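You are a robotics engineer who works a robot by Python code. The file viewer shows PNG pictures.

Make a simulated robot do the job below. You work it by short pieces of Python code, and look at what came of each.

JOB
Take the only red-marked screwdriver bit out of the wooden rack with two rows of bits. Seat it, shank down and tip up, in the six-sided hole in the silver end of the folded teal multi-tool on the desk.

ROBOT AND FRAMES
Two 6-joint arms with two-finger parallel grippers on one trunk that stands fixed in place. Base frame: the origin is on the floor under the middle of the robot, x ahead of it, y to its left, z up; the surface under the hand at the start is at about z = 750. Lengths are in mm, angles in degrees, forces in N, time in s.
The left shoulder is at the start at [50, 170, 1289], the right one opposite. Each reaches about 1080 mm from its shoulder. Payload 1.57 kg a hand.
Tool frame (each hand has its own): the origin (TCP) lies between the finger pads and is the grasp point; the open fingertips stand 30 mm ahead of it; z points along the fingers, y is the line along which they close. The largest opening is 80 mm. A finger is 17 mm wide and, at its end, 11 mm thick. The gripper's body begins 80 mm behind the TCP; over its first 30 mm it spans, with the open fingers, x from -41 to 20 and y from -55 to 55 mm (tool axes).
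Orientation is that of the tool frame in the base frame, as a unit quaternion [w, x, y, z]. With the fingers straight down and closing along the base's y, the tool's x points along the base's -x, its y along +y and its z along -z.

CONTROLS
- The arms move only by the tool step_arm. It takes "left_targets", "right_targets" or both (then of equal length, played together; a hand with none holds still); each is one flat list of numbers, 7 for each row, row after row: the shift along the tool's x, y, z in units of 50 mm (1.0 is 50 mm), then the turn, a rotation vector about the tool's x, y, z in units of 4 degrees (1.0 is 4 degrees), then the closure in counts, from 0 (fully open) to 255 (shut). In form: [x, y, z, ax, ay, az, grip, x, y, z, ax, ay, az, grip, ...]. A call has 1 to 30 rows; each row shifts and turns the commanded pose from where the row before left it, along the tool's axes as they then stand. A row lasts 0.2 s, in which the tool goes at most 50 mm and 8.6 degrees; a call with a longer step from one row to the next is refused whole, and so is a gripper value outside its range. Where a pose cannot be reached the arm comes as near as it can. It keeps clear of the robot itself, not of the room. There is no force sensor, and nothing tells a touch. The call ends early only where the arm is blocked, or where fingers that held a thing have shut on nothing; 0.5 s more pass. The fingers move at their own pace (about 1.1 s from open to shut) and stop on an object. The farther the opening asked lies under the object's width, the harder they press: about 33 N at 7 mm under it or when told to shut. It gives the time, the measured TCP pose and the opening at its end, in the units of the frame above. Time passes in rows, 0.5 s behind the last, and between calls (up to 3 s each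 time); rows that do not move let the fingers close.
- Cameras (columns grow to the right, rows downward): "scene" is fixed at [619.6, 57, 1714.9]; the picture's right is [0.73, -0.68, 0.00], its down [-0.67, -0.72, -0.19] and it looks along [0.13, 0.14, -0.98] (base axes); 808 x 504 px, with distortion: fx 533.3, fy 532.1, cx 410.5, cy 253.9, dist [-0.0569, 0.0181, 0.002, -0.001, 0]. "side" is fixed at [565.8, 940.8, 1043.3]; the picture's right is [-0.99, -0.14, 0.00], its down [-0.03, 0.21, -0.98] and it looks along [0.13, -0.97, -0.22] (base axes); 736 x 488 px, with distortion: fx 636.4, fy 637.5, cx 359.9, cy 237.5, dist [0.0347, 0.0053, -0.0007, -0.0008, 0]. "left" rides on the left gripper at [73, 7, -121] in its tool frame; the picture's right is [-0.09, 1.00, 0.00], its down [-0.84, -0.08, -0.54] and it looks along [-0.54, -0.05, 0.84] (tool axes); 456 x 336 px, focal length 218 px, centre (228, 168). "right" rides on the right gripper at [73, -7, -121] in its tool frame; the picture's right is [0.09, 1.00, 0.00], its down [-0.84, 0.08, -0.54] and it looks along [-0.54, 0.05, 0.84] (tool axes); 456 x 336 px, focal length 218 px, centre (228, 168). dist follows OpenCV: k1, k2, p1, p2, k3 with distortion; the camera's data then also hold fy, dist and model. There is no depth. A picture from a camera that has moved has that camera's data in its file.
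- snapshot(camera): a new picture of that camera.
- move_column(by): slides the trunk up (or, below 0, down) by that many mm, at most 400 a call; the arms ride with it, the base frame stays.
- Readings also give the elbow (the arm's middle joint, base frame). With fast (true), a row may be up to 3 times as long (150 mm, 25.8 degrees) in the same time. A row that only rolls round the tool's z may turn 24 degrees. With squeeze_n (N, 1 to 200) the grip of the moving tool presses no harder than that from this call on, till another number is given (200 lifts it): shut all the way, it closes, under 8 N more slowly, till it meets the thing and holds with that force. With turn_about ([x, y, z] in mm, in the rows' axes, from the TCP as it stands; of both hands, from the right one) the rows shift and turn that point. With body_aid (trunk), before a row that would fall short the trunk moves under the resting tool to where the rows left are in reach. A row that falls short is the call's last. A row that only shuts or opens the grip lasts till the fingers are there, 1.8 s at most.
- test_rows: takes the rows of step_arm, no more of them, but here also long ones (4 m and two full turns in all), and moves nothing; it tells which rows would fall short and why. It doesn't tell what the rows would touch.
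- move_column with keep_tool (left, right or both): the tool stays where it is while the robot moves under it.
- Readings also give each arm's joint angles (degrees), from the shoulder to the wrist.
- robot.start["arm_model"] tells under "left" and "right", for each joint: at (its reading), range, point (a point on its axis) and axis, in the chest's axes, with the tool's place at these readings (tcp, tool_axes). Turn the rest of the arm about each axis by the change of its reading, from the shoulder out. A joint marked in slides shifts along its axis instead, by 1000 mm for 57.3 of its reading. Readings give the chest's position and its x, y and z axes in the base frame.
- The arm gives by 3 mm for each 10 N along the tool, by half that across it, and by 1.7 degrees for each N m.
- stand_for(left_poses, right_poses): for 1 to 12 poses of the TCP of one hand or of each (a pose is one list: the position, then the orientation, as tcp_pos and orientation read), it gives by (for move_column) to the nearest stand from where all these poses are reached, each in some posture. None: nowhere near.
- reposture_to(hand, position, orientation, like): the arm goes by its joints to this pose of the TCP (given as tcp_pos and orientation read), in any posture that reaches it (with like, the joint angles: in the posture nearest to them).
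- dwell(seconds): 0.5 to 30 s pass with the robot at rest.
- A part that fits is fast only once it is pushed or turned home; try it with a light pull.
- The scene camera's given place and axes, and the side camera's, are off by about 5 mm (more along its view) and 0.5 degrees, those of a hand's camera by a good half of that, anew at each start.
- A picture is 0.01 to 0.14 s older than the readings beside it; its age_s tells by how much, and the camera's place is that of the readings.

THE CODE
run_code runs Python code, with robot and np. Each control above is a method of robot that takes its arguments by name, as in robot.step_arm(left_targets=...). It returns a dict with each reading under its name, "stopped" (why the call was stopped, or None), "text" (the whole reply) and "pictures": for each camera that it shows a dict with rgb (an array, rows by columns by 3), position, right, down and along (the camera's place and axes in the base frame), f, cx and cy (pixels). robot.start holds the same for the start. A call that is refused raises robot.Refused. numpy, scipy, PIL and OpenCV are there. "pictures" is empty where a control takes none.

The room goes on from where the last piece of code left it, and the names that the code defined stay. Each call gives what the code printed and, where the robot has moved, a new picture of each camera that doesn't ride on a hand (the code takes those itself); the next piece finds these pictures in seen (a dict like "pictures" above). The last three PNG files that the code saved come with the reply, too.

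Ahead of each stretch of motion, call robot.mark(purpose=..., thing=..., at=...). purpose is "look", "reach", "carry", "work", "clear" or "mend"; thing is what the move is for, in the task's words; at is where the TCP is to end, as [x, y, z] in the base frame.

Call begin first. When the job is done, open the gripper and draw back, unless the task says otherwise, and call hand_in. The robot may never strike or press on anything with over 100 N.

Request:
begin()

```text
The code runs in /workdir/runs/start0.
t: 0.0
left_tcp_pos: [793.3, 168.2, 1069.1]
left_orientation: [-0.001, 0.0, 1.0, 0.0]
left_width: 79.9
left_joint angles: [0.0, 0.0, 9.0, 10.6, 0.0, -90.0, 0.0]
left_elbow: [694.0, 168.3, 1286.1]
right_tcp_pos: [798.8, -141.7, 1067.0]
right_orientation: [-0.001, 0.0, 1.0, 0.001]
right_width: 79.8
right_joint angles: [-2.2, 0.0, 8.5, 11.4, 0.0, -90.0, 2.2]
right_elbow: [696.2, -146.6, 1287.1]
trunk travel left (down, up): [-794.0, 176.0]
chest position: [1.9, -0.6, 1288.1]
chest axes: [[1.0, -0.0002, -0.0009], [0.0002, 1.0, 0.0], [0.0009, 0.0, 1.0]]
at 0 s; pictures: scene, side
```

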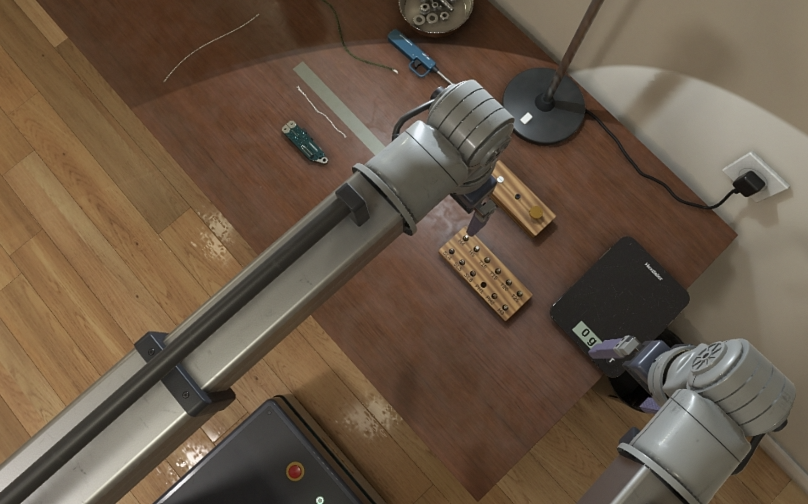

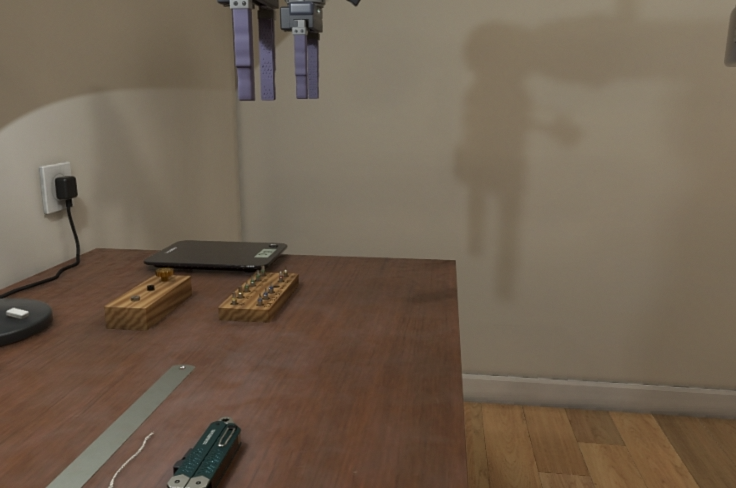

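```python
from PIL import Image
import cv2, json
print(robot.start.keys())
print(robot.start["arm_model"])
P=robot.start["pictures"]
for k,v in P.items():
    print(k,{a:(b if a!='rgb' else b.shape) for a,b in v.items()})
def crop(img,box,s,name):
    im=Image.fromarray(img).crop(box)
    im=im.resize((im.width*s,im.height*s),Image.LANCZOS); im.save(name); return im
a=crop(P['scene']['rgb'],(420,150,570,330),5,'a.png')
b=crop(P['side']['rgb'],(90,240,320,340),5,'b.png')
l=robot.snapshot(camera='left'); r=robot.snapshot(camera='right')
print(l['text'])
im=np.hstack([l['pictures']['left']['rgb'],r['pictures']['right']['rgb']])
crop(im,(0,0,912,336),2,'c.png')
```

```text
dict_keys(['stopped', 'text', 't', 'left_tcp_pos', 'left_orientation', 'left_width', 'left_joint angles', 'left_elbow', 'right_tcp_pos', 'right_orientation', 'right_width', 'right_joint angles', 'right_elbow', 'trunk travel left (down, up)', 'chest position', 'chest axes', 'pictures', 'arm_model'])
{'left': {'at': [0.0, 0.0, 8.98, 10.65, 0.0, -90.0, 0.0], 'range': [[-107.0, 107.0], [0.0, 0.0], [0.0, 14.0], [0.0, 14.0], [-164.0, 164.0], [-115.0, 115.0], [-172.0, 172.0]], 'point': [[48.9, 170.0, -109.3], [48.8, 169.9, 0.7], [485.6, 169.9, 1.1], [691.4, 169.9, 1.3], [691.4, 169.9, 1.3], [791.4, 169.9, 1.4], [791.4, 170.0, -63.6]], 'axis': [[-0.0009, 0.0, 1.0], [0.0, 0.0, 0.0], [1.0, 0.0, 0.0009], [1.0, 0.0, 0.0009], [-1.0, 0.0, -0.0009], [0.0, -1.0, -0.0001], [-0.0009, -0.0001, 1.0]], 'slides': [False, False, True, True, False, False, False], 'tcp': [791.6, 170.0, -218.6], 'tool_axes': [[-1.0, 0.0, -0.0009], [0.0, 1.0, 0.0001], [0.0009, 0.0001, -1.0]]}, 'right': {'at': [-2.21, 0.0, 8.52, 11.42, 0.0, -89.99, 2.22], 'range': [[-107.0, 107.0], [0.0, 0.0], [0.0, 14.0], [0.0, 14.0], [-164.0, 164.0], [-115.0, 115.0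], [-172.0, 172.0]], 'point': [[48.9, -170.0, -109.3], [48.8, -170.1, 0.7], [477.1, -153.5, 1.1], [696.3, -145.1, 1.3], [696.3, -145.1, 1.3], [796.2, -141.2, 1.4], [796.3, -141.2, -63.6]], 'axis': [[0.0009, 0.0, -1.0], [0.0, 0.0, 0.0], [0.9993, 0.0385, 0.0009], [0.9993, 0.0385, 0.0009], [0.9993, 0.0385, 0.0009], [0.0385, -0.9993, 0.0], [0.0011, 0.0001, -1.0]], 'slides': [False, False, True, True, False, False, False], 'tcp': [796.5, -141.2, -218.6], 'tool_axes': [[-1.0, 0.0002, -0.0011], [0.0002, 1.0, 0.0001], [0.0011, 0.0001, -1.0]]}}
scene {'position': array([ 619.6,   57. , 1714.9]), 'right': array([ 0.7307, -0.6827,  0.    ]), 'down': array([-0.6698, -0.7169, -0.1935]), 'along': array([ 0.1321,  0.1414, -0.9811]), 'f': 533.3, 'cx': 410.5, 'cy': 253.9, 'fy': 532.1, 'dist': array([-0.0569,  0.0181,  0.002 , -0.001 ,  0.    ]), 'model': 'radial', 'age_s': 0.056, 'rgb': (504, 808, 3)}
right {'position': array([ 726.4, -147.2, 1190. ]), 'right': array([-0.0916,  0.9958,  0.0014]), 'down': array([0.8372, 0.0762, 0.5418]), 'along': array([ 0.5394,  0.0508, -0.8406]), 'f': 217.9, 'cx': 228.0, 'cy': 168.0, 'age_s': 0.024, 'rgb': (336, 456, 3)}
left {'position': array([ 721.4,  176.5, 1189.1]), 'right': array([0.0914, 0.9958, 0.0015]), 'down': array([ 0.8373, -0.0777,  0.5411]), 'along': array([ 0.539 , -0.0481, -0.8409]), 'f': 217.9, 'cx': 228.0, 'cy': 168.0, 'age_s': 0.025, 'rgb': (336, 456, 3)}
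side {'position': array([ 565.8,  940.8, 1043.3]), 'right': array([-0.9907, -0.1364,  0.    ]), 'down': array([-0.0295,  0.2144, -0.9763]), 'along': array([ 0.1332, -0.9672, -0.2164]), 'f': 636.4, 'cx': 359.9, 'cy': 237.5, 'fy': 637.5, 'dist': array([ 0.0347,  0.0053, -0.0007, -0.0008,  0.    ]), 'model': 'radial', 'age_s': 0.036, 'rgb': (488, 736, 3)}
taken
at 0 s; pictures: a.png, b.png, c.png
```

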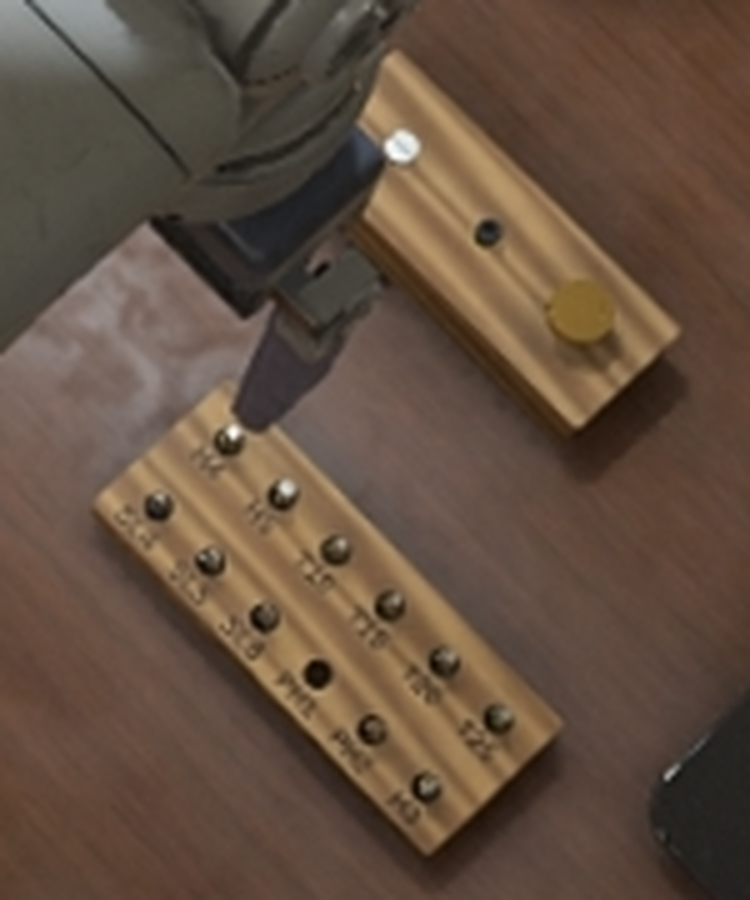

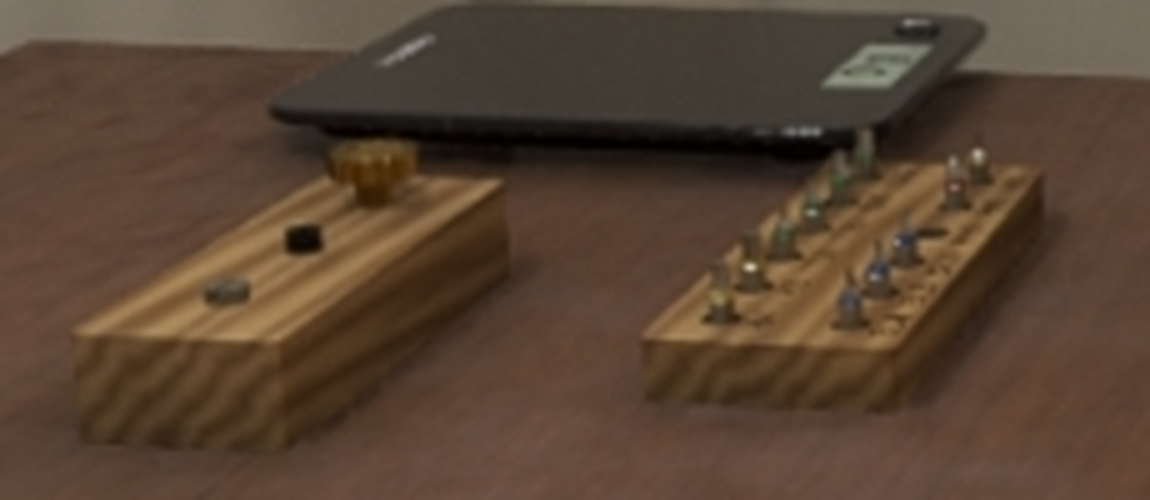

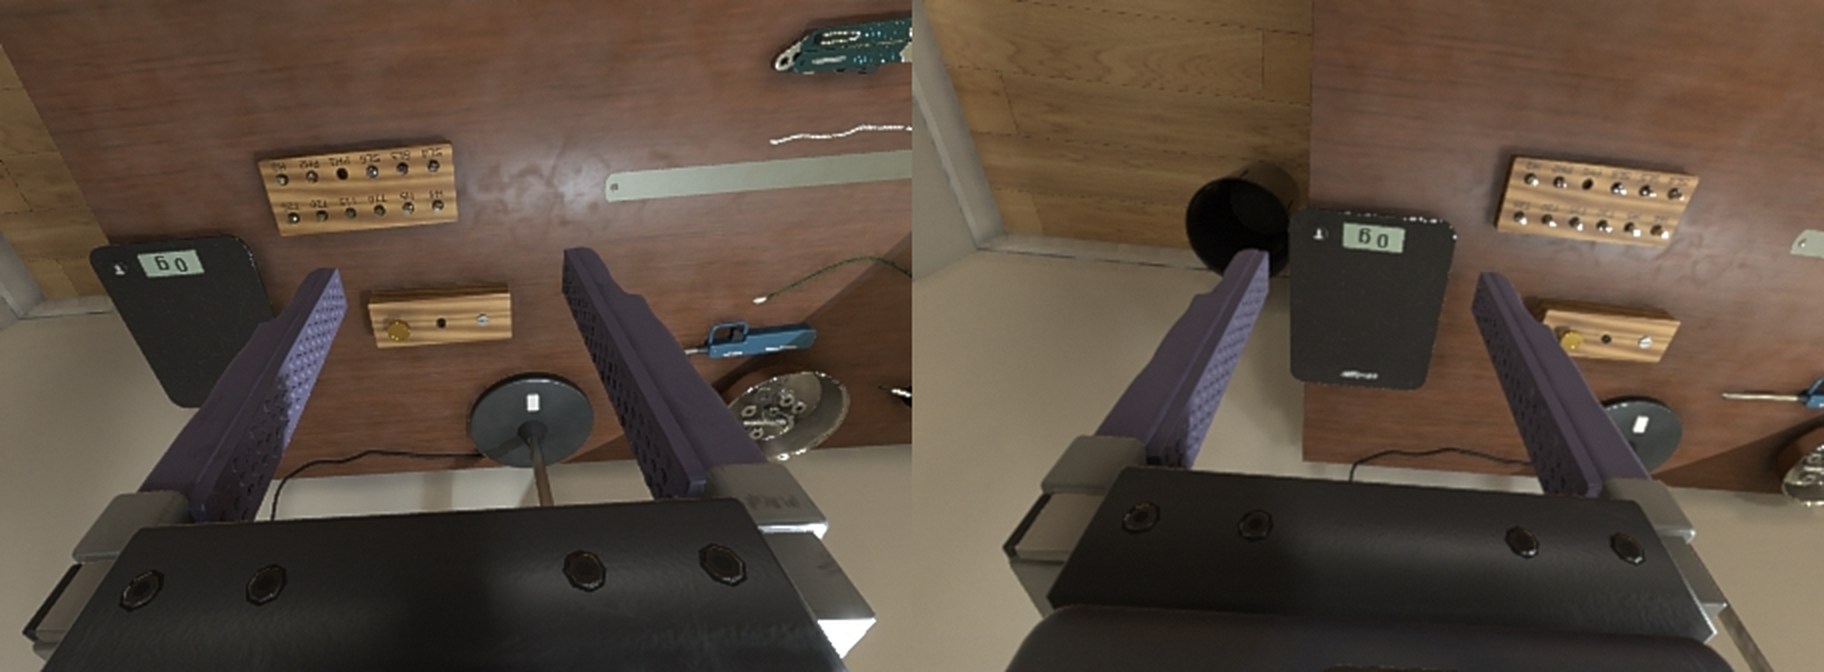

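```python
from scipy.spatial.transform import Rotation as Rot
from scipy.optimize import least_squares
P0=dict(P); P0['left']=l['pictures']['left']; P0['right']=r['pictures']['right']
def KD(c):
    K=np.array([[c['f'],0,c['cx']],[0,c.get('fy',c['f']),c['cy']],[0,0,1.]]); return K,np.array(c.get('dist',np.zeros(5)),float)
def Rc(c):
    R=np.array([c['right'],c['down'],c['along']],float); u,s,vt=np.linalg.svd(R); return u@vt
def ray(c,uv):
    K,D=KD(c); p=cv2.undistortPoints(np.array([[uv]],float),K,D)[0,0]
    d=Rc(c).T@np.array([p[0],p[1],1]); return np.array(c['position'],float),d/np.linalg.norm(d)
def proj(c,X):
    K,D=KD(c); X=np.atleast_2d(np.array(X,float)); Xc=(X-np.array(c['position']))@Rc(c).T
    return cv2.projectPoints(Xc,np.zeros(3),np.zeros(3),K,D)[0][:,0]
def onz(c,uv,z):
    o,d=ray(c,uv); return o+d*(z-o[2])/d[2]
def tri(obs):
    A=np.zeros((3,3));b=np.zeros(3)
    for c,uv in obs:
        o,d=ray(c,uv); M=np.eye(3)-np.outer(d,d); A+=M;b+=M@o
    X=np.linalg.solve(A,b); return X,[np.round(proj(c,X)[0]-uv,1) for c,uv in obs]
np.set_printoptions(precision=2,suppress=True)
crop(P['scene']['rgb'],(270,110,340,175),12,'a.png')
crop(P['side']['rgb'],(155,410,255,488),10,'b.png')
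crop(P['side']['rgb'],(215,258,305,325),12,'c.png')
print(robot.test_rows(left_targets=[0,0,5,0,0,0,0])['text'])
```

```text
left hand would fall short: row 1 (row 1: the arm can't take that pose from this posture; short by 249.0 mm and 0.0 degrees; the last pose is in reach with the trunk moved by -250.0 mm; with body_aid the robot looks for a place from which the rows are in reach)
at 0 s; pictures: scene, side, a.png, b.png, c.png
```

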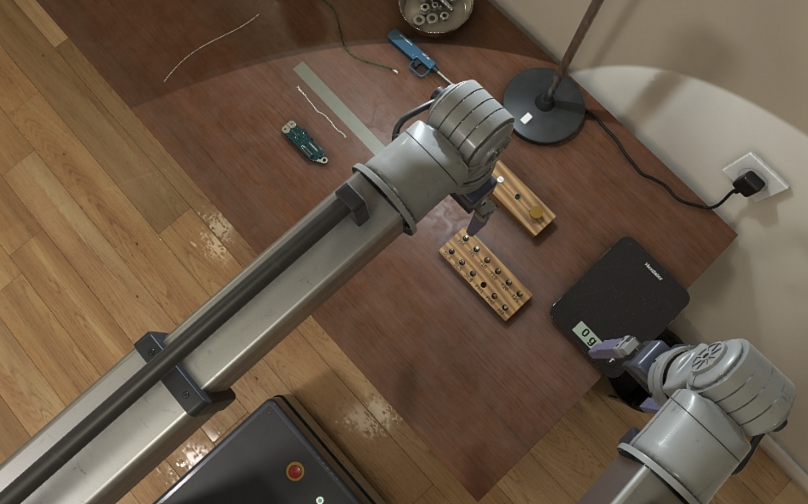

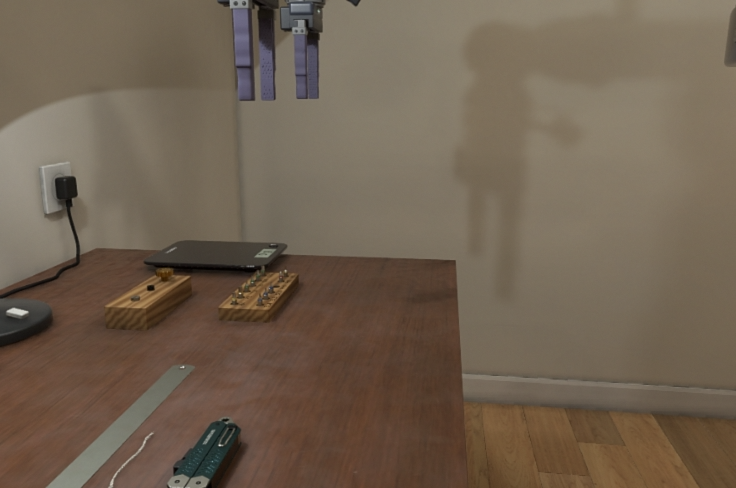

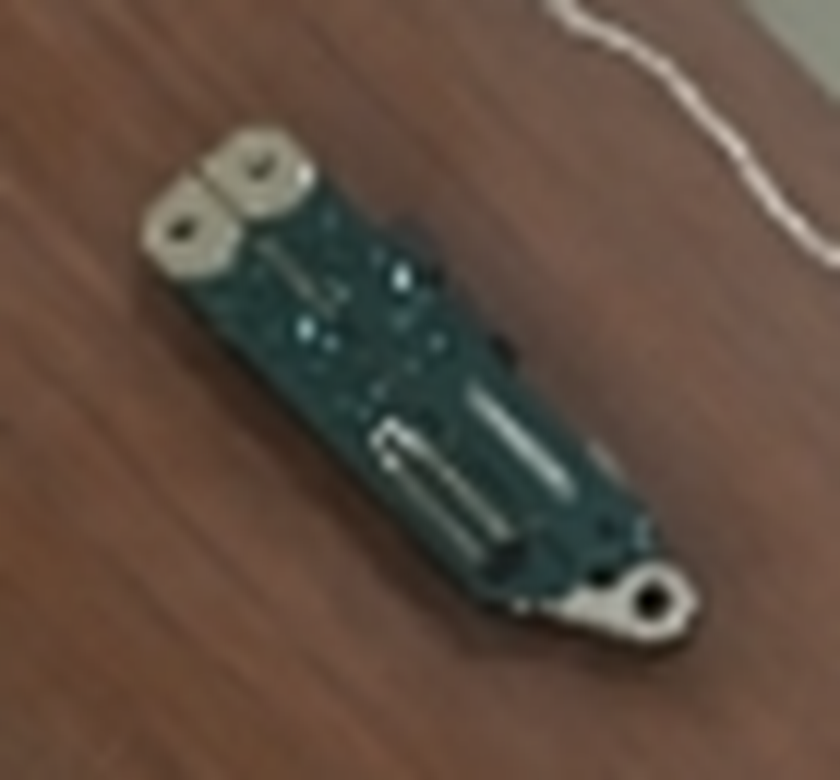

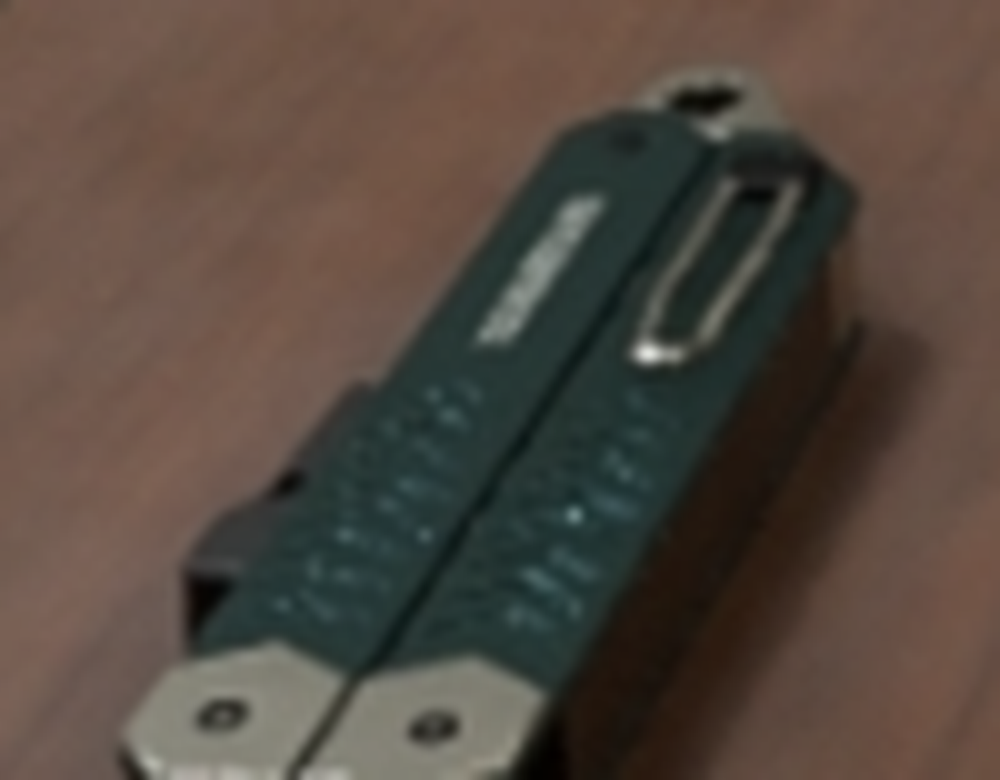

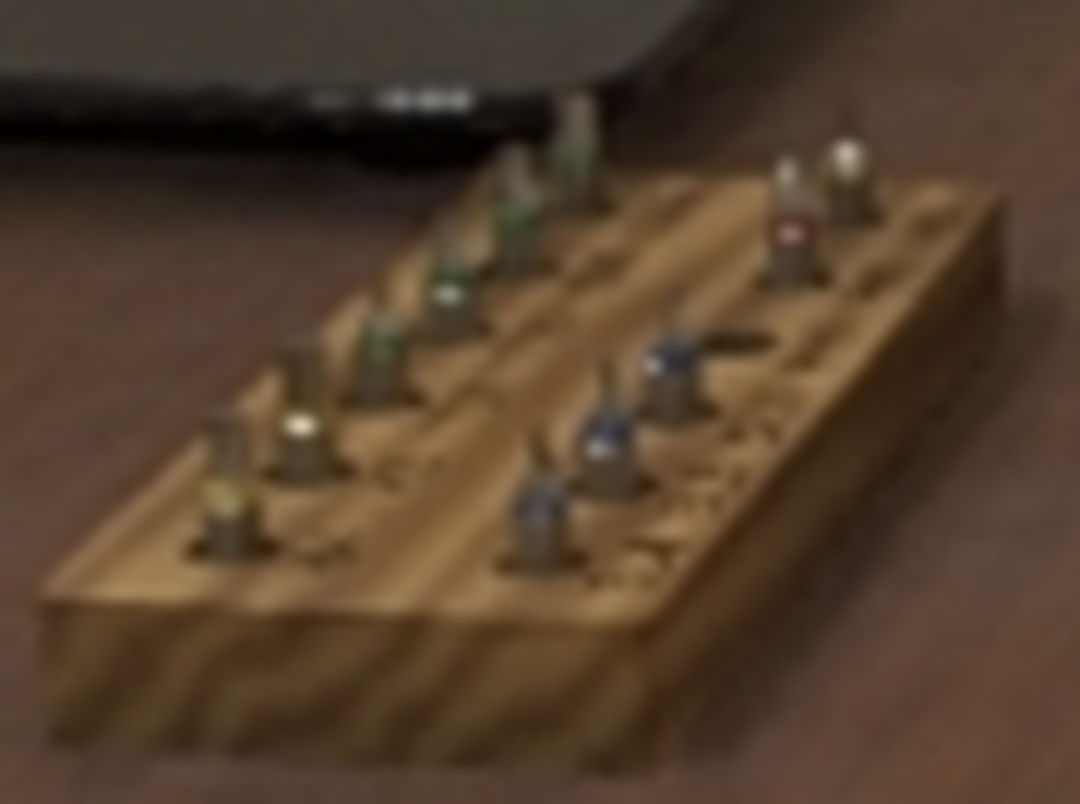

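```python
crop(P0['left']['rgb'],(120,60,240,125),10,'a.png')
crop(P0['right']['rgb'],(285,70,405,135),10,'b.png')
crop(P0['left']['rgb'],(376,0,456,50),12,'c.png')
for k in ['left','right']: print({a:(b if a!='rgb' else b.shape) for a,b in P0[k].items()})
```

```text
{'position': array([ 721.4,  176.5, 1189.1]), 'right': array([0.09, 1.  , 0.  ]), 'down': array([ 0.84, -0.08,  0.54]), 'along': array([ 0.54, -0.05, -0.84]), 'f': 217.9, 'cx': 228.0, 'cy': 168.0, 'age_s': 0.025, 'rgb': (336, 456, 3)}
{'position': array([ 726.4, -147.2, 1190. ]), 'right': array([-0.09,  1.  ,  0.  ]), 'down': array([0.84, 0.08, 0.54]), 'along': array([ 0.54,  0.05, -0.84]), 'f': 217.9, 'cx': 228.0, 'cy': 168.0, 'age_s': 0.024, 'rgb': (336, 456, 3)}
at 0 s; pictures: a.png, b.png, c.png
```

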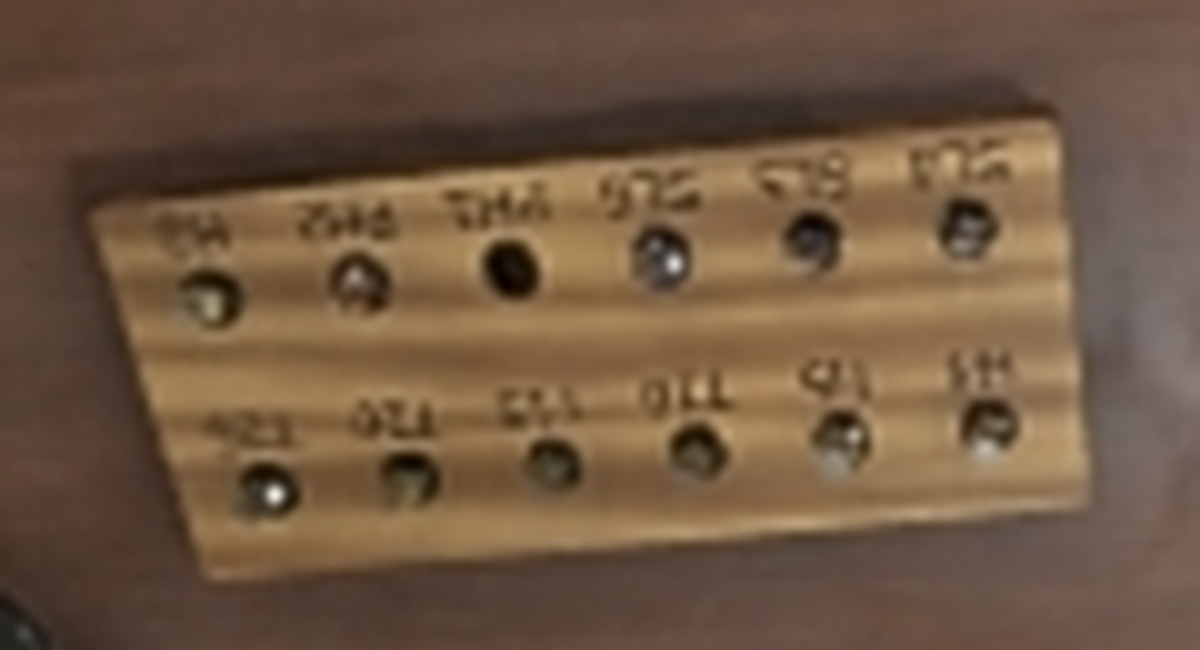

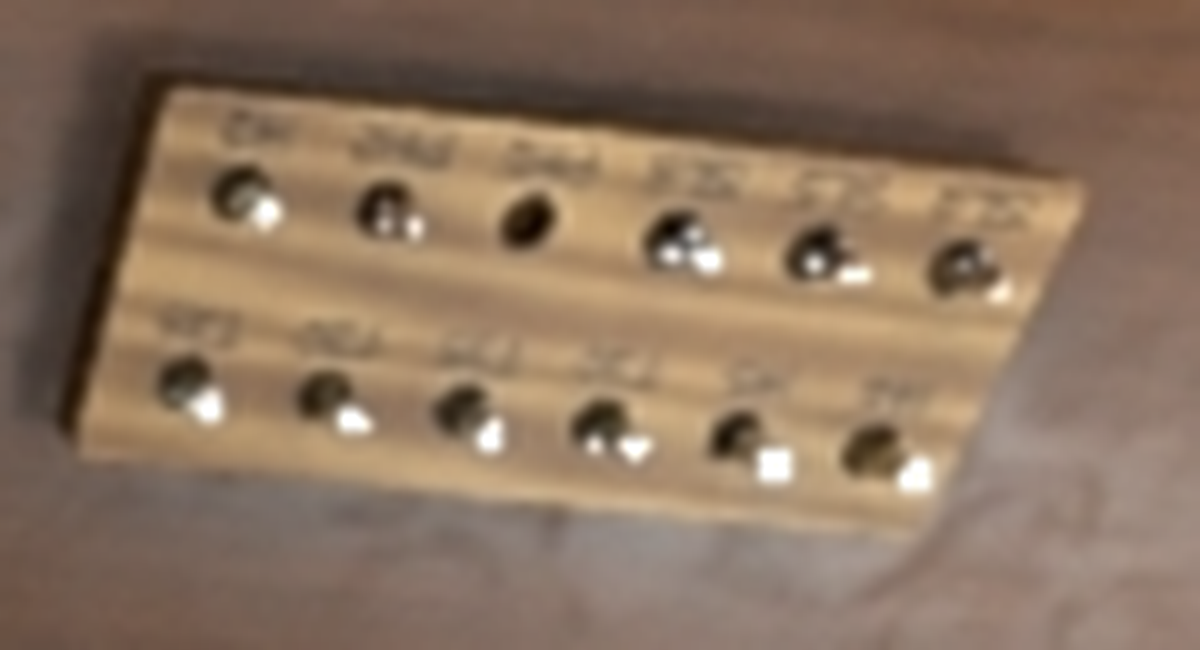

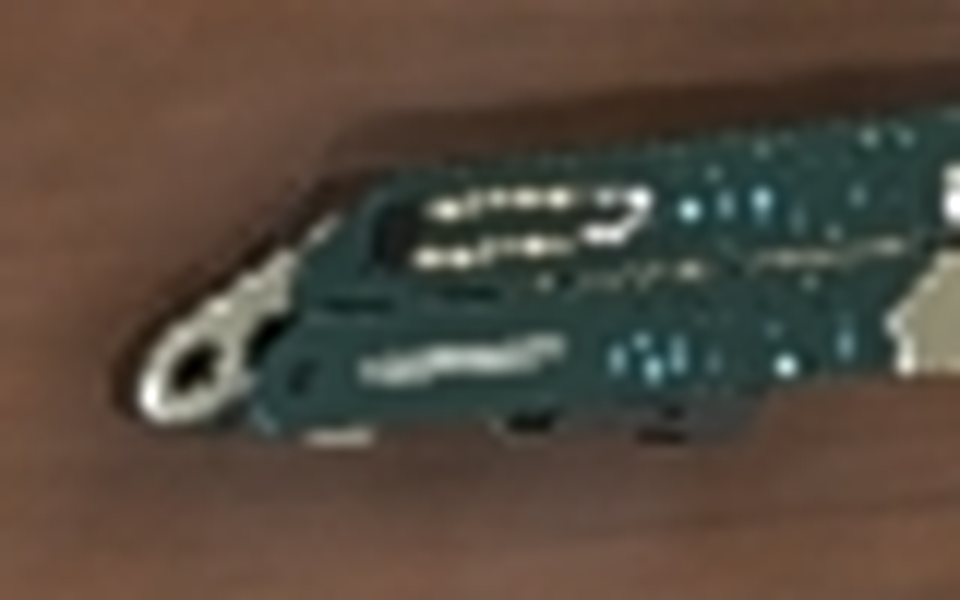

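```python
def uvc(x0,y0,s,X,Y,off=0.5): return np.array([x0+X/s-off,y0+Y/s-off])
L=lambda X,Y:(P0['left'],uvc(120,60,10,X,Y))
R_=lambda X,Y:(P0['right'],uvc(285,70,10,X,Y))
S=lambda X,Y:(P0['scene'],uvc(420,150,5,X,Y))
D=lambda X,Y:(P0['side'],uvc(215,258,12,X,Y))
feat={
'ph1':[L(511,270),R_(529,221),S(317,675),D(732,341)],
'ph2':[L(360,284),R_(385,210),S(371,731),D(793,278)],
'c_near_right':[L(90,210),R_(172,88),S(427,855),D(1003,188)],
'c_near_left':[L(1057,118),R_(1085,182),S(95,508),D(655,615)],
'c_far_left':[L(1090,505),R_(925,535),D(42,597)],
'c_far_right':[L(208,581),R_(78,455),S(563,722)],
'hole':[(P0['left'],uvc(376,0,12,196,368)),(P0['scene'],uvc(270,110,12,651,600)),(P0['side'],uvc(155,410,10,703,99))],
'piv1':[(P0['scene'],uvc(270,110,12,259,168)),(P0['side'],uvc(155,410,10,222,715))],
'piv2':[(P0['scene'],uvc(270,110,12,182,230)),(P0['side'],uvc(155,410,10,432,727))],
}
for k,o in feat.items(): print(k,*tri(o))
for k in ['ph1','ph2','c_near_right','c_near_left','c_far_left','c_far_right']: print(k,*tri(feat[k][:2]))
```

```text
ph1 [806.2   64.93 770.73] [array([1.2, 2.2]), array([-0.3, -0.9]), array([ 0.8, -1.5]), array([3.8, 0. ])]
ph2 [806.15  37.15 771.01] [array([1.5, 2.2]), array([-0.4, -1.2]), array([ 1. , -1.5]), array([ 3.5, -0.2])]
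c_near_right [789.31  -7.9  770.99] [array([1.8, 2.4]), array([-0.4, -1. ]), array([ 0.9, -1.3]), array([ 3.6, -0.3])]
c_near_left [789.5  165.21 770.09] [array([-0.4,  2.3]), array([-0.2, -1.3]), array([-0.2, -1.9]), array([2.9, 0.1])]
c_far_left [859.54 167.45 769.98] [array([1. , 1.7]), array([-0.4, -0.5]), array([ 2., -0.])]
c_far_right [855.33  -8.16 775.35] [array([0.2, 0.9]), array([ 0.3, -1.4]), array([ 0.4, -0.3])]
hole [752.3  443.16 763.76] [array([-2.5,  2.2]), array([-1.4, -1.3]), array([ 3.2, -0.4])]
piv1 [756.4  538.47 764.57] [array([ 0.4, -0.7]), array([2.2, 0.3])]
piv2 [740.33 538.5  764.95] [array([ 0.4, -0.7]), array([2. , 0.3])]
ph1 [804.44  64.37 773.74] [array([0.3, 1.6]), array([ 0.4, -1.5])]
ph2 [804.41  36.59 774.92] [array([0.3, 1.7]), array([ 0.4, -1.7])]
c_near_right [787.38  -8.23 774.84] [array([0.4, 1.8]), array([ 0.4, -1.8])]
c_near_left [788.72 166.23 770.28] [array([0.2, 1.8]), array([ 0.6, -1.7])]
c_far_left [857.2  165.85 773.32] [array([0.1, 1.1]), array([ 0.3, -1.1])]
c_far_right [855.8   -8.28 775.29] [array([0.2, 1.2]), array([ 0.2, -1.2])]
at 0 s; pictures: none, as the robot has not moved
```

```python
for z in [0.02,0.1,0.4,1.0]:
    print(z,robot.test_rows(left_targets=[0,0,z,0,0,0,0])['text'])
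print(robot.test_rows(left_targets=[0,0,0.4,0,0,0,0],right_targets=[0,0,0.4,0,0,0,0])['text'])
print(robot.test_rows(left_targets=[-0.25,-2.62,0,0,0,0,0])['text'])
print(robot.test_rows(left_targets=[-0.25,-2.62,0,0,0,22.5,0])['text'])
print(robot.test_rows(left_targets=[-0.25,-2.62,0,0,0,-22.5,0])['text'])
print(robot.stand_for(left_poses=[[805,37,803,0,0,1,0]]))
sc=P0['scene']
for n,uv,z in [('scale1',(628,236),770),('scale2',(692,298),770),('scale3',(550,315),770),('scale4',(612,379),770),('desk c1',(478,500),750),('desk c2',(737,235),750),('desk e',(133,107),750),('lamp',(545,103),775),('lampbase edge',(504,105),765)]:
    print(n,onz(sc,uv,z))
print('lamp pole',tri([(sc,(597,2)),(P0['left'],(273,252))]))
for z in [800,900,1000,1100,1200]: print(z,onz(sc,(597,2),z))
```

```text
0.02 every row is in reach
0.1 left hand would fall short: row 1 (row 1: the arm can't take that pose from this posture; short by 5.0 mm and 0.0 degrees; no clear posture reaches the last pose from here; with body_aid the robot looks for a place from which the rows are in reach)
0.4 left hand would fall short: row 1 (row 1: the arm can't take that pose from this posture; short by 20.0 mm and 0.0 degrees; no clear posture reaches the last pose from here; with body_aid the robot looks for a place from which the rows are in reach)
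1.0 left hand would fall short: row 1 (row 1: the arm can't take that pose from this posture; short by 49.0 mm and 0.0 degrees; the last pose is in reach with the trunk moved by -50.0 mm; with body_aid the robot looks for a place from which the rows are in reach)
left hand would fall short: row 1 (row 1: the arm can't take that pose from this posture; short by 20.0 mm and 0.0 degrees; no clear posture reaches the last pose from here; with body_aid the robot looks for a place from which the rows are in reach)
right hand would fall short: row 1 (row 1: the arm can't take that pose from this posture; short by 20.0 mm and 0.0 degrees; no clear posture reaches the last pose from here; with body_aid the robot looks for a place from which the rows are in reach)
every row is in reach
every row is in reach
every row is in reach
{'stopped': None, 'text': 'by: None', 'by': None, 'pictures': {}}
scale1 [1062.05  -54.9   770.  ]
scale2 [1063.26 -212.99  770.  ]
scale3 [852.23 -56.62 770.  ]
scale4 [ 851.83 -209.36  770.  ]
desk c1 [ 541.19 -196.    750.  ]
desk c2 [1228.07 -199.81  750.  ]
desk e [550.8  791.27 750.  ]
lamp [1137.75  232.6   775.  ]
lampbase edge [1081.25  285.65  765.  ]
lamp pole (array([1437.24,  308.19,  688.73]), [array([ 6.8, 12.4]), array([8.3, 2.7])])
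800 [1359.55  309.03  800.  ]
900 [1278.67  281.48  900.  ]
1000 [1197.79  253.94 1000.  ]
1100 [1116.91  226.39 1100.  ]
1200 [1036.04  198.84 1200.  ]
at 0 s; pictures: scene, side
```

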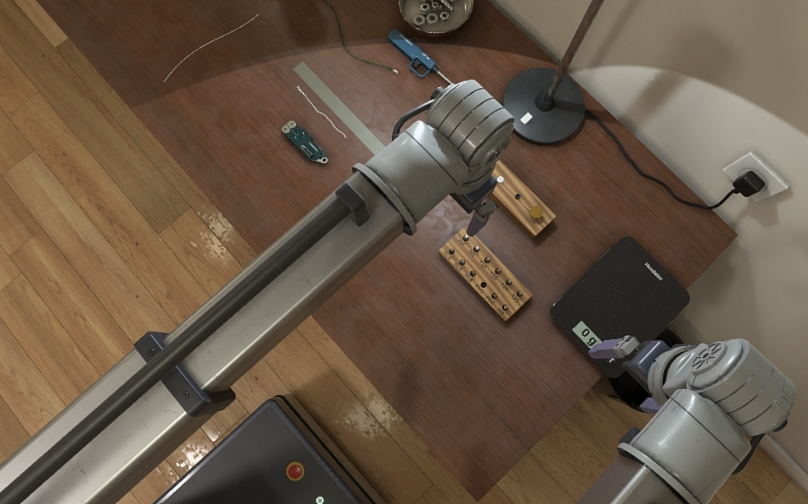

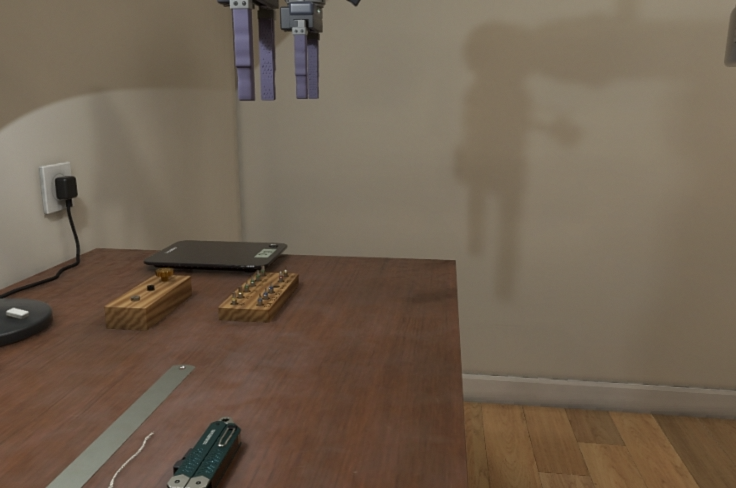

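```python
def Rq(q): return Rot.from_quat([q[1],q[2],q[3],q[0]])
RD=Rot.from_matrix(np.diag([-1.,1,-1]))
def Ryaw(a): return Rot.from_euler('z',a,degrees=True)*RD
state=dict(robot.start)
log=[]
def upd(res):
    global state
    state={k:v for k,v in res.items() if k!='pictures'}
    e=(Rq(state['left_orientation'])*RD.inv()).as_rotvec(degrees=True)
    print('t',state['t'],'pos',state['left_tcp_pos'],'rot',e,'w',state['left_width'],'stopped',state['stopped'],'J',state['left_joint angles'])
    return res
def rows_for(dp,drot,g0,g1,n,R0=None,ease=True):
    # dp: shift in base frame; drot: rotation vector in base frame (deg)
    R0=R0 or Rq(state['left_orientation'])
    s=np.linspace(0,1,n+1)
    if ease: s=0.5*s+0.5*(3*s**2-2*s**3)
    rows=[]
    for i in range(n):
        Ra=Rot.from_rotvec(np.array(drot)*s[i],degrees=True)*R0; Rb=Rot.from_rotvec(np.array(drot)*s[i+1],degrees=True)*R0
        d=Ra.inv().apply(np.array(dp,float)*(s[i+1]-s[i]))/50
        w=(Ra.inv()*Rb).as_rotvec(degrees=True)/4
        rows+= [float(x) for x in d]+[float(x) for x in w]+[float(round(g0+(g1-g0)*(i+1)/n))]
    return rows
shots={}
def shoot(name,cams=('left','right','side','scene')):
    d={}
    for c in cams: d[c]=robot.snapshot(camera=c)['pictures'][c]
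    d['state']=dict(state); shots[name]=d; return d
shots['s0']=dict(P0,state={k:v for k,v in robot.start.items() if k!='pictures'})
robot.mark(purpose='reach',thing='red-marked screwdriver bit',at=[805,37,803])
p=np.array(state['left_tcp_pos'])
res=upd(robot.step_arm(left_targets=rows_for([805.5-p[0],37-p[1],0],[0,0,0],0,200,6)))
print(res['text'], res['pictures'].keys())
shoot('s1')
res=upd(robot.move_column(by=-225))
print(res['text'])
d=shoot('s2')
crop(d['left']['rgb'],(0,0,456,336),3,'a.png')
crop(d['right']['rgb'],(0,0,456,336),3,'b.png')
```

```text
t 1.2 pos [800.8, 86.2, 1068.1] rot [0.34 0.23 0.  ] w 37.9 stopped None J [-6.4, 0.0, 9.4, 11.0, -0.2, -90.2, 6.4]
t: 1.2
left_tcp_pos: [800.8, 86.2, 1068.1]
left_orientation: [-0.002, 0.0, 1.0, 0.003]
left_width: 37.9
left_joint angles: [-6.4, 0.0, 9.4, 11.0, -0.2, -90.2, 6.4]
left_elbow: [701.7, 93.8, 1287.9]
left hand out of reach, approached as far as the arm can: row 4 (row 4: the arm can't take that pose from this posture; short by 10.0 mm and 0.0 degrees)
right_tcp_pos: [798.4, -141.9, 1067.0]
right_orientation: [-0.001, 0.0, 1.0, 0.001]
right_width: 79.8
right_joint angles: [-2.2, 0.0, 8.5, 11.4, 0.0, -90.0, 2.2]
right_elbow: [696.2, -146.6, 1287.1]
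left joints allow a turn about the tool's z of: [170.0, -160.0]
trunk travel left (down, up): [-794.0, 176.0]
chest position: [1.9, -1.1, 1288.1]
chest axes: [[1.0, 0.0002, -0.0009], [-0.0002, 1.0, 0.0003], [0.0009, -0.0003, 1.0]] dict_keys([])
t 4.3 pos [801.0, 87.5, 842.8] rot [ 0.    0.23 -0.11] w 37.9 stopped None J [-6.3, 0.0, 9.4, 11.0, 0.0, -90.2, 6.3]
t: 4.3
left_tcp_pos: [801.0, 87.5, 842.8]
left_orientation: [-0.002, 0.001, 1.0, 0.0]
left_width: 37.9
left_joint angles: [-6.3, 0.0, 9.4, 11.0, 0.0, -90.2, 6.3]
left_elbow: [700.4, 99.7, 1061.4]
right_tcp_pos: [799.2, -141.6, 843.0]
right_orientation: [-0.001, 0.0, 1.0, 0.001]
right_width: 79.8
right_joint angles: [-2.2, 0.0, 8.5, 11.4, 0.0, -90.0, 2.3]
right_elbow: [697.0, -146.8, 1064.7]
trunk travel left (down, up): [-569.0, 401.0]
chest position: [1.8, -0.5, 1063.5]
chest axes: [[1.0, 0.0, -0.0009], [0.0, 1.0, 0.0001], [0.0009, -0.0001, 1.0]]
at 4 s; pictures: scene, side, a.png, b.png
```

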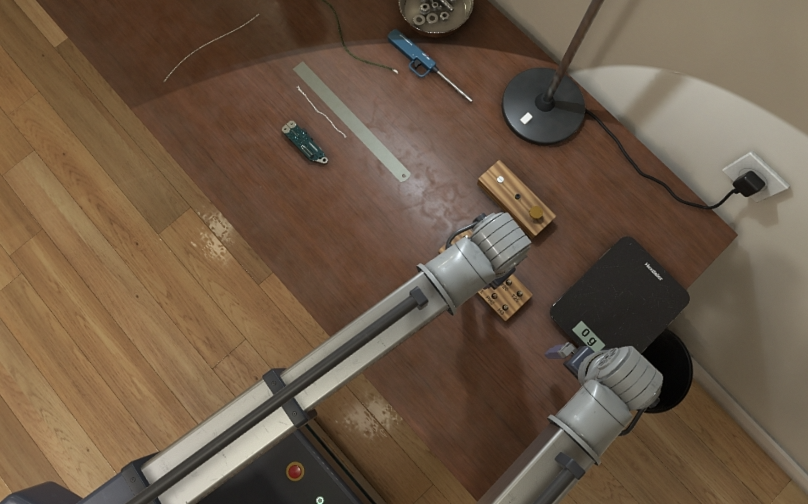

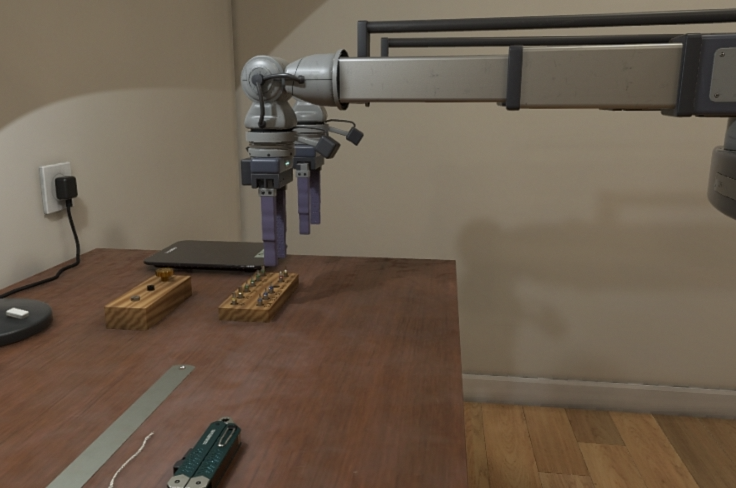

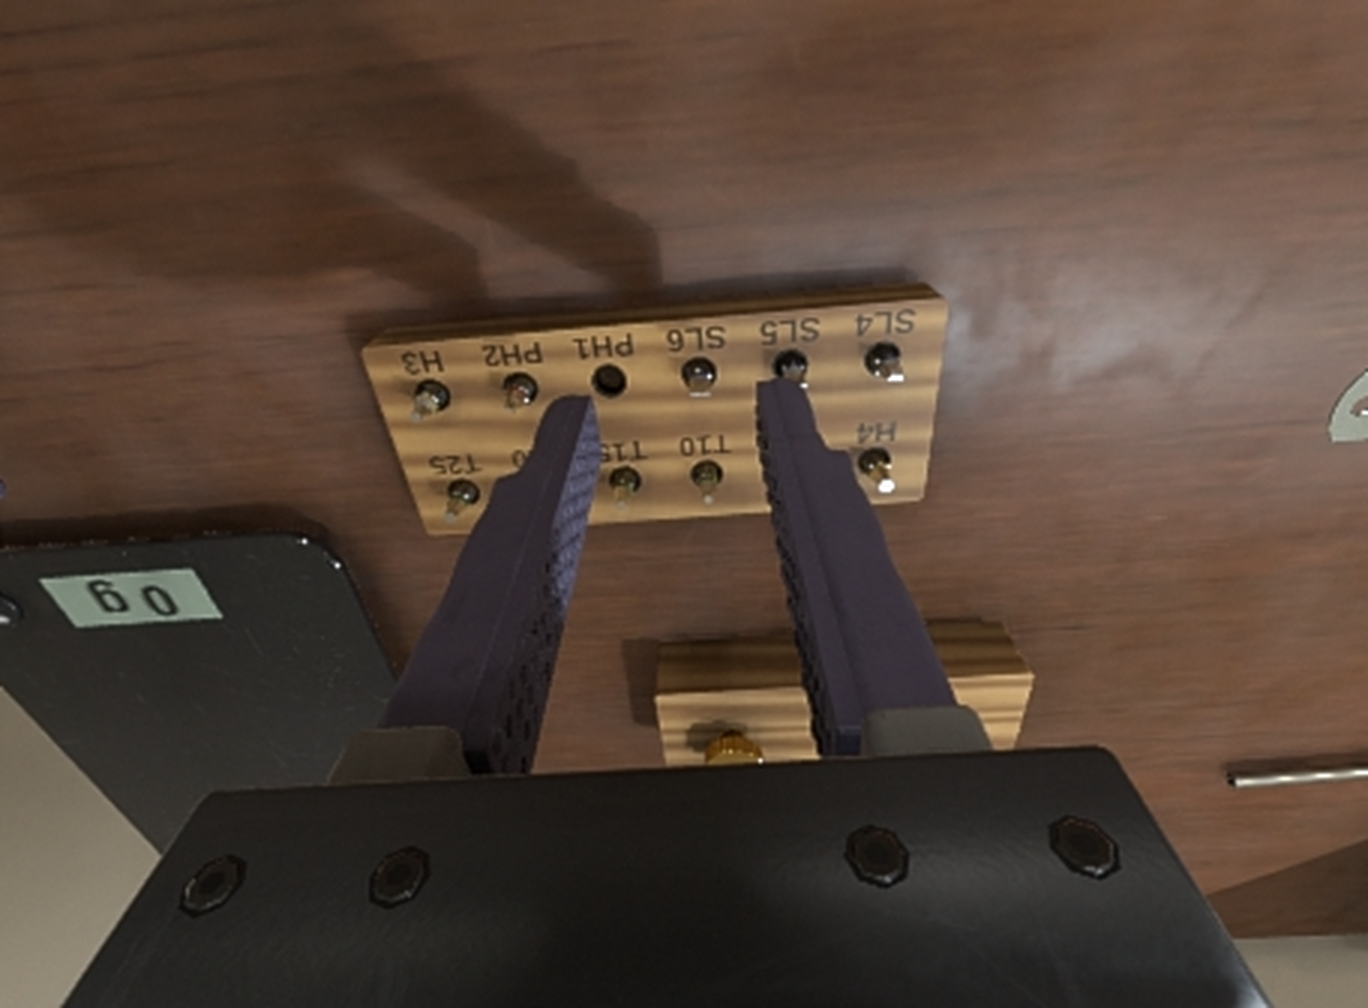

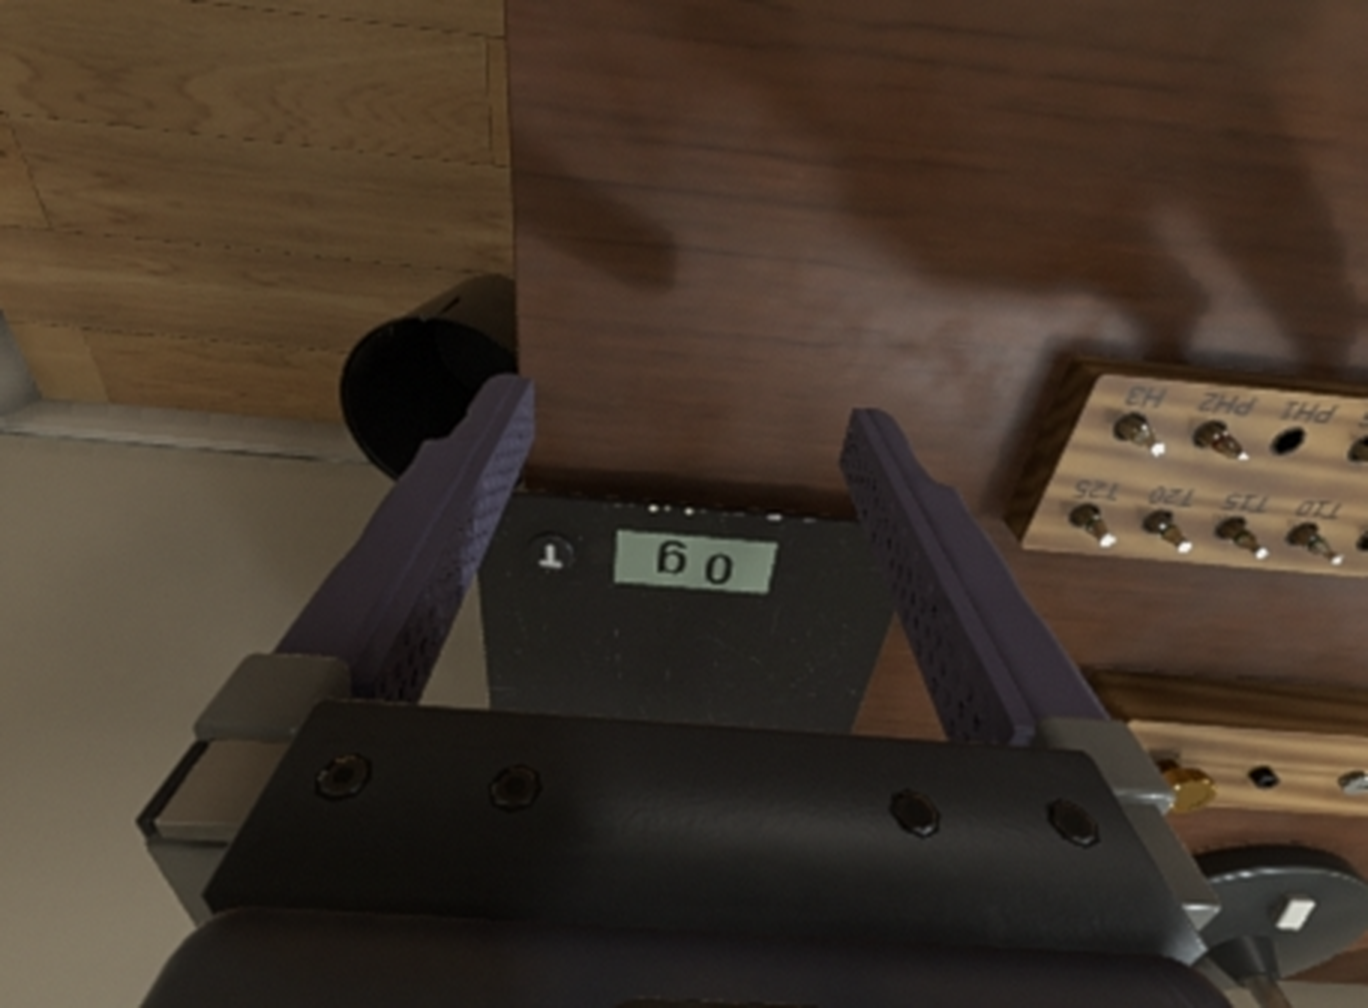

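```python
p=np.array(state['left_tcp_pos'])
for n in [1,4,8]:
    print(n,robot.test_rows(left_targets=rows_for([805.5-p[0],37-p[1],0],[0,0,0],133,200,n))['text'])
n=5
print(robot.test_rows(left_targets=rows_for([805.5-p[0],37-p[1],0],[0,0,0],133,200,n),right_targets=rows_for([0,-70,0],[0,0,0],0,0,n,R0=Rq(state['right_orientation'])))['text'])
for yy in [20,0,-20,-40]:
    print(yy,robot.test_rows(left_targets=rows_for([805.5-p[0],yy-p[1],0],[0,0,0],133,200,8))['text'])
d=shots['s2']
crop(d['left']['rgb'],(130,110,250,180),11,'a.png')
crop(d['right']['rgb'],(360,125,456,195),12,'b.png')
crop(d['left']['rgb'],(160,118,186,144),36,'c.png')
```

```text
1 every row is in reach
4 every row is in reach
8 every row is in reach
every row is in reach
20 every row is in reach
0 every row is in reach
-20 every row is in reach
-40 every row is in reach
at 4 s; pictures: scene, side, a.png, b.png, c.png
```

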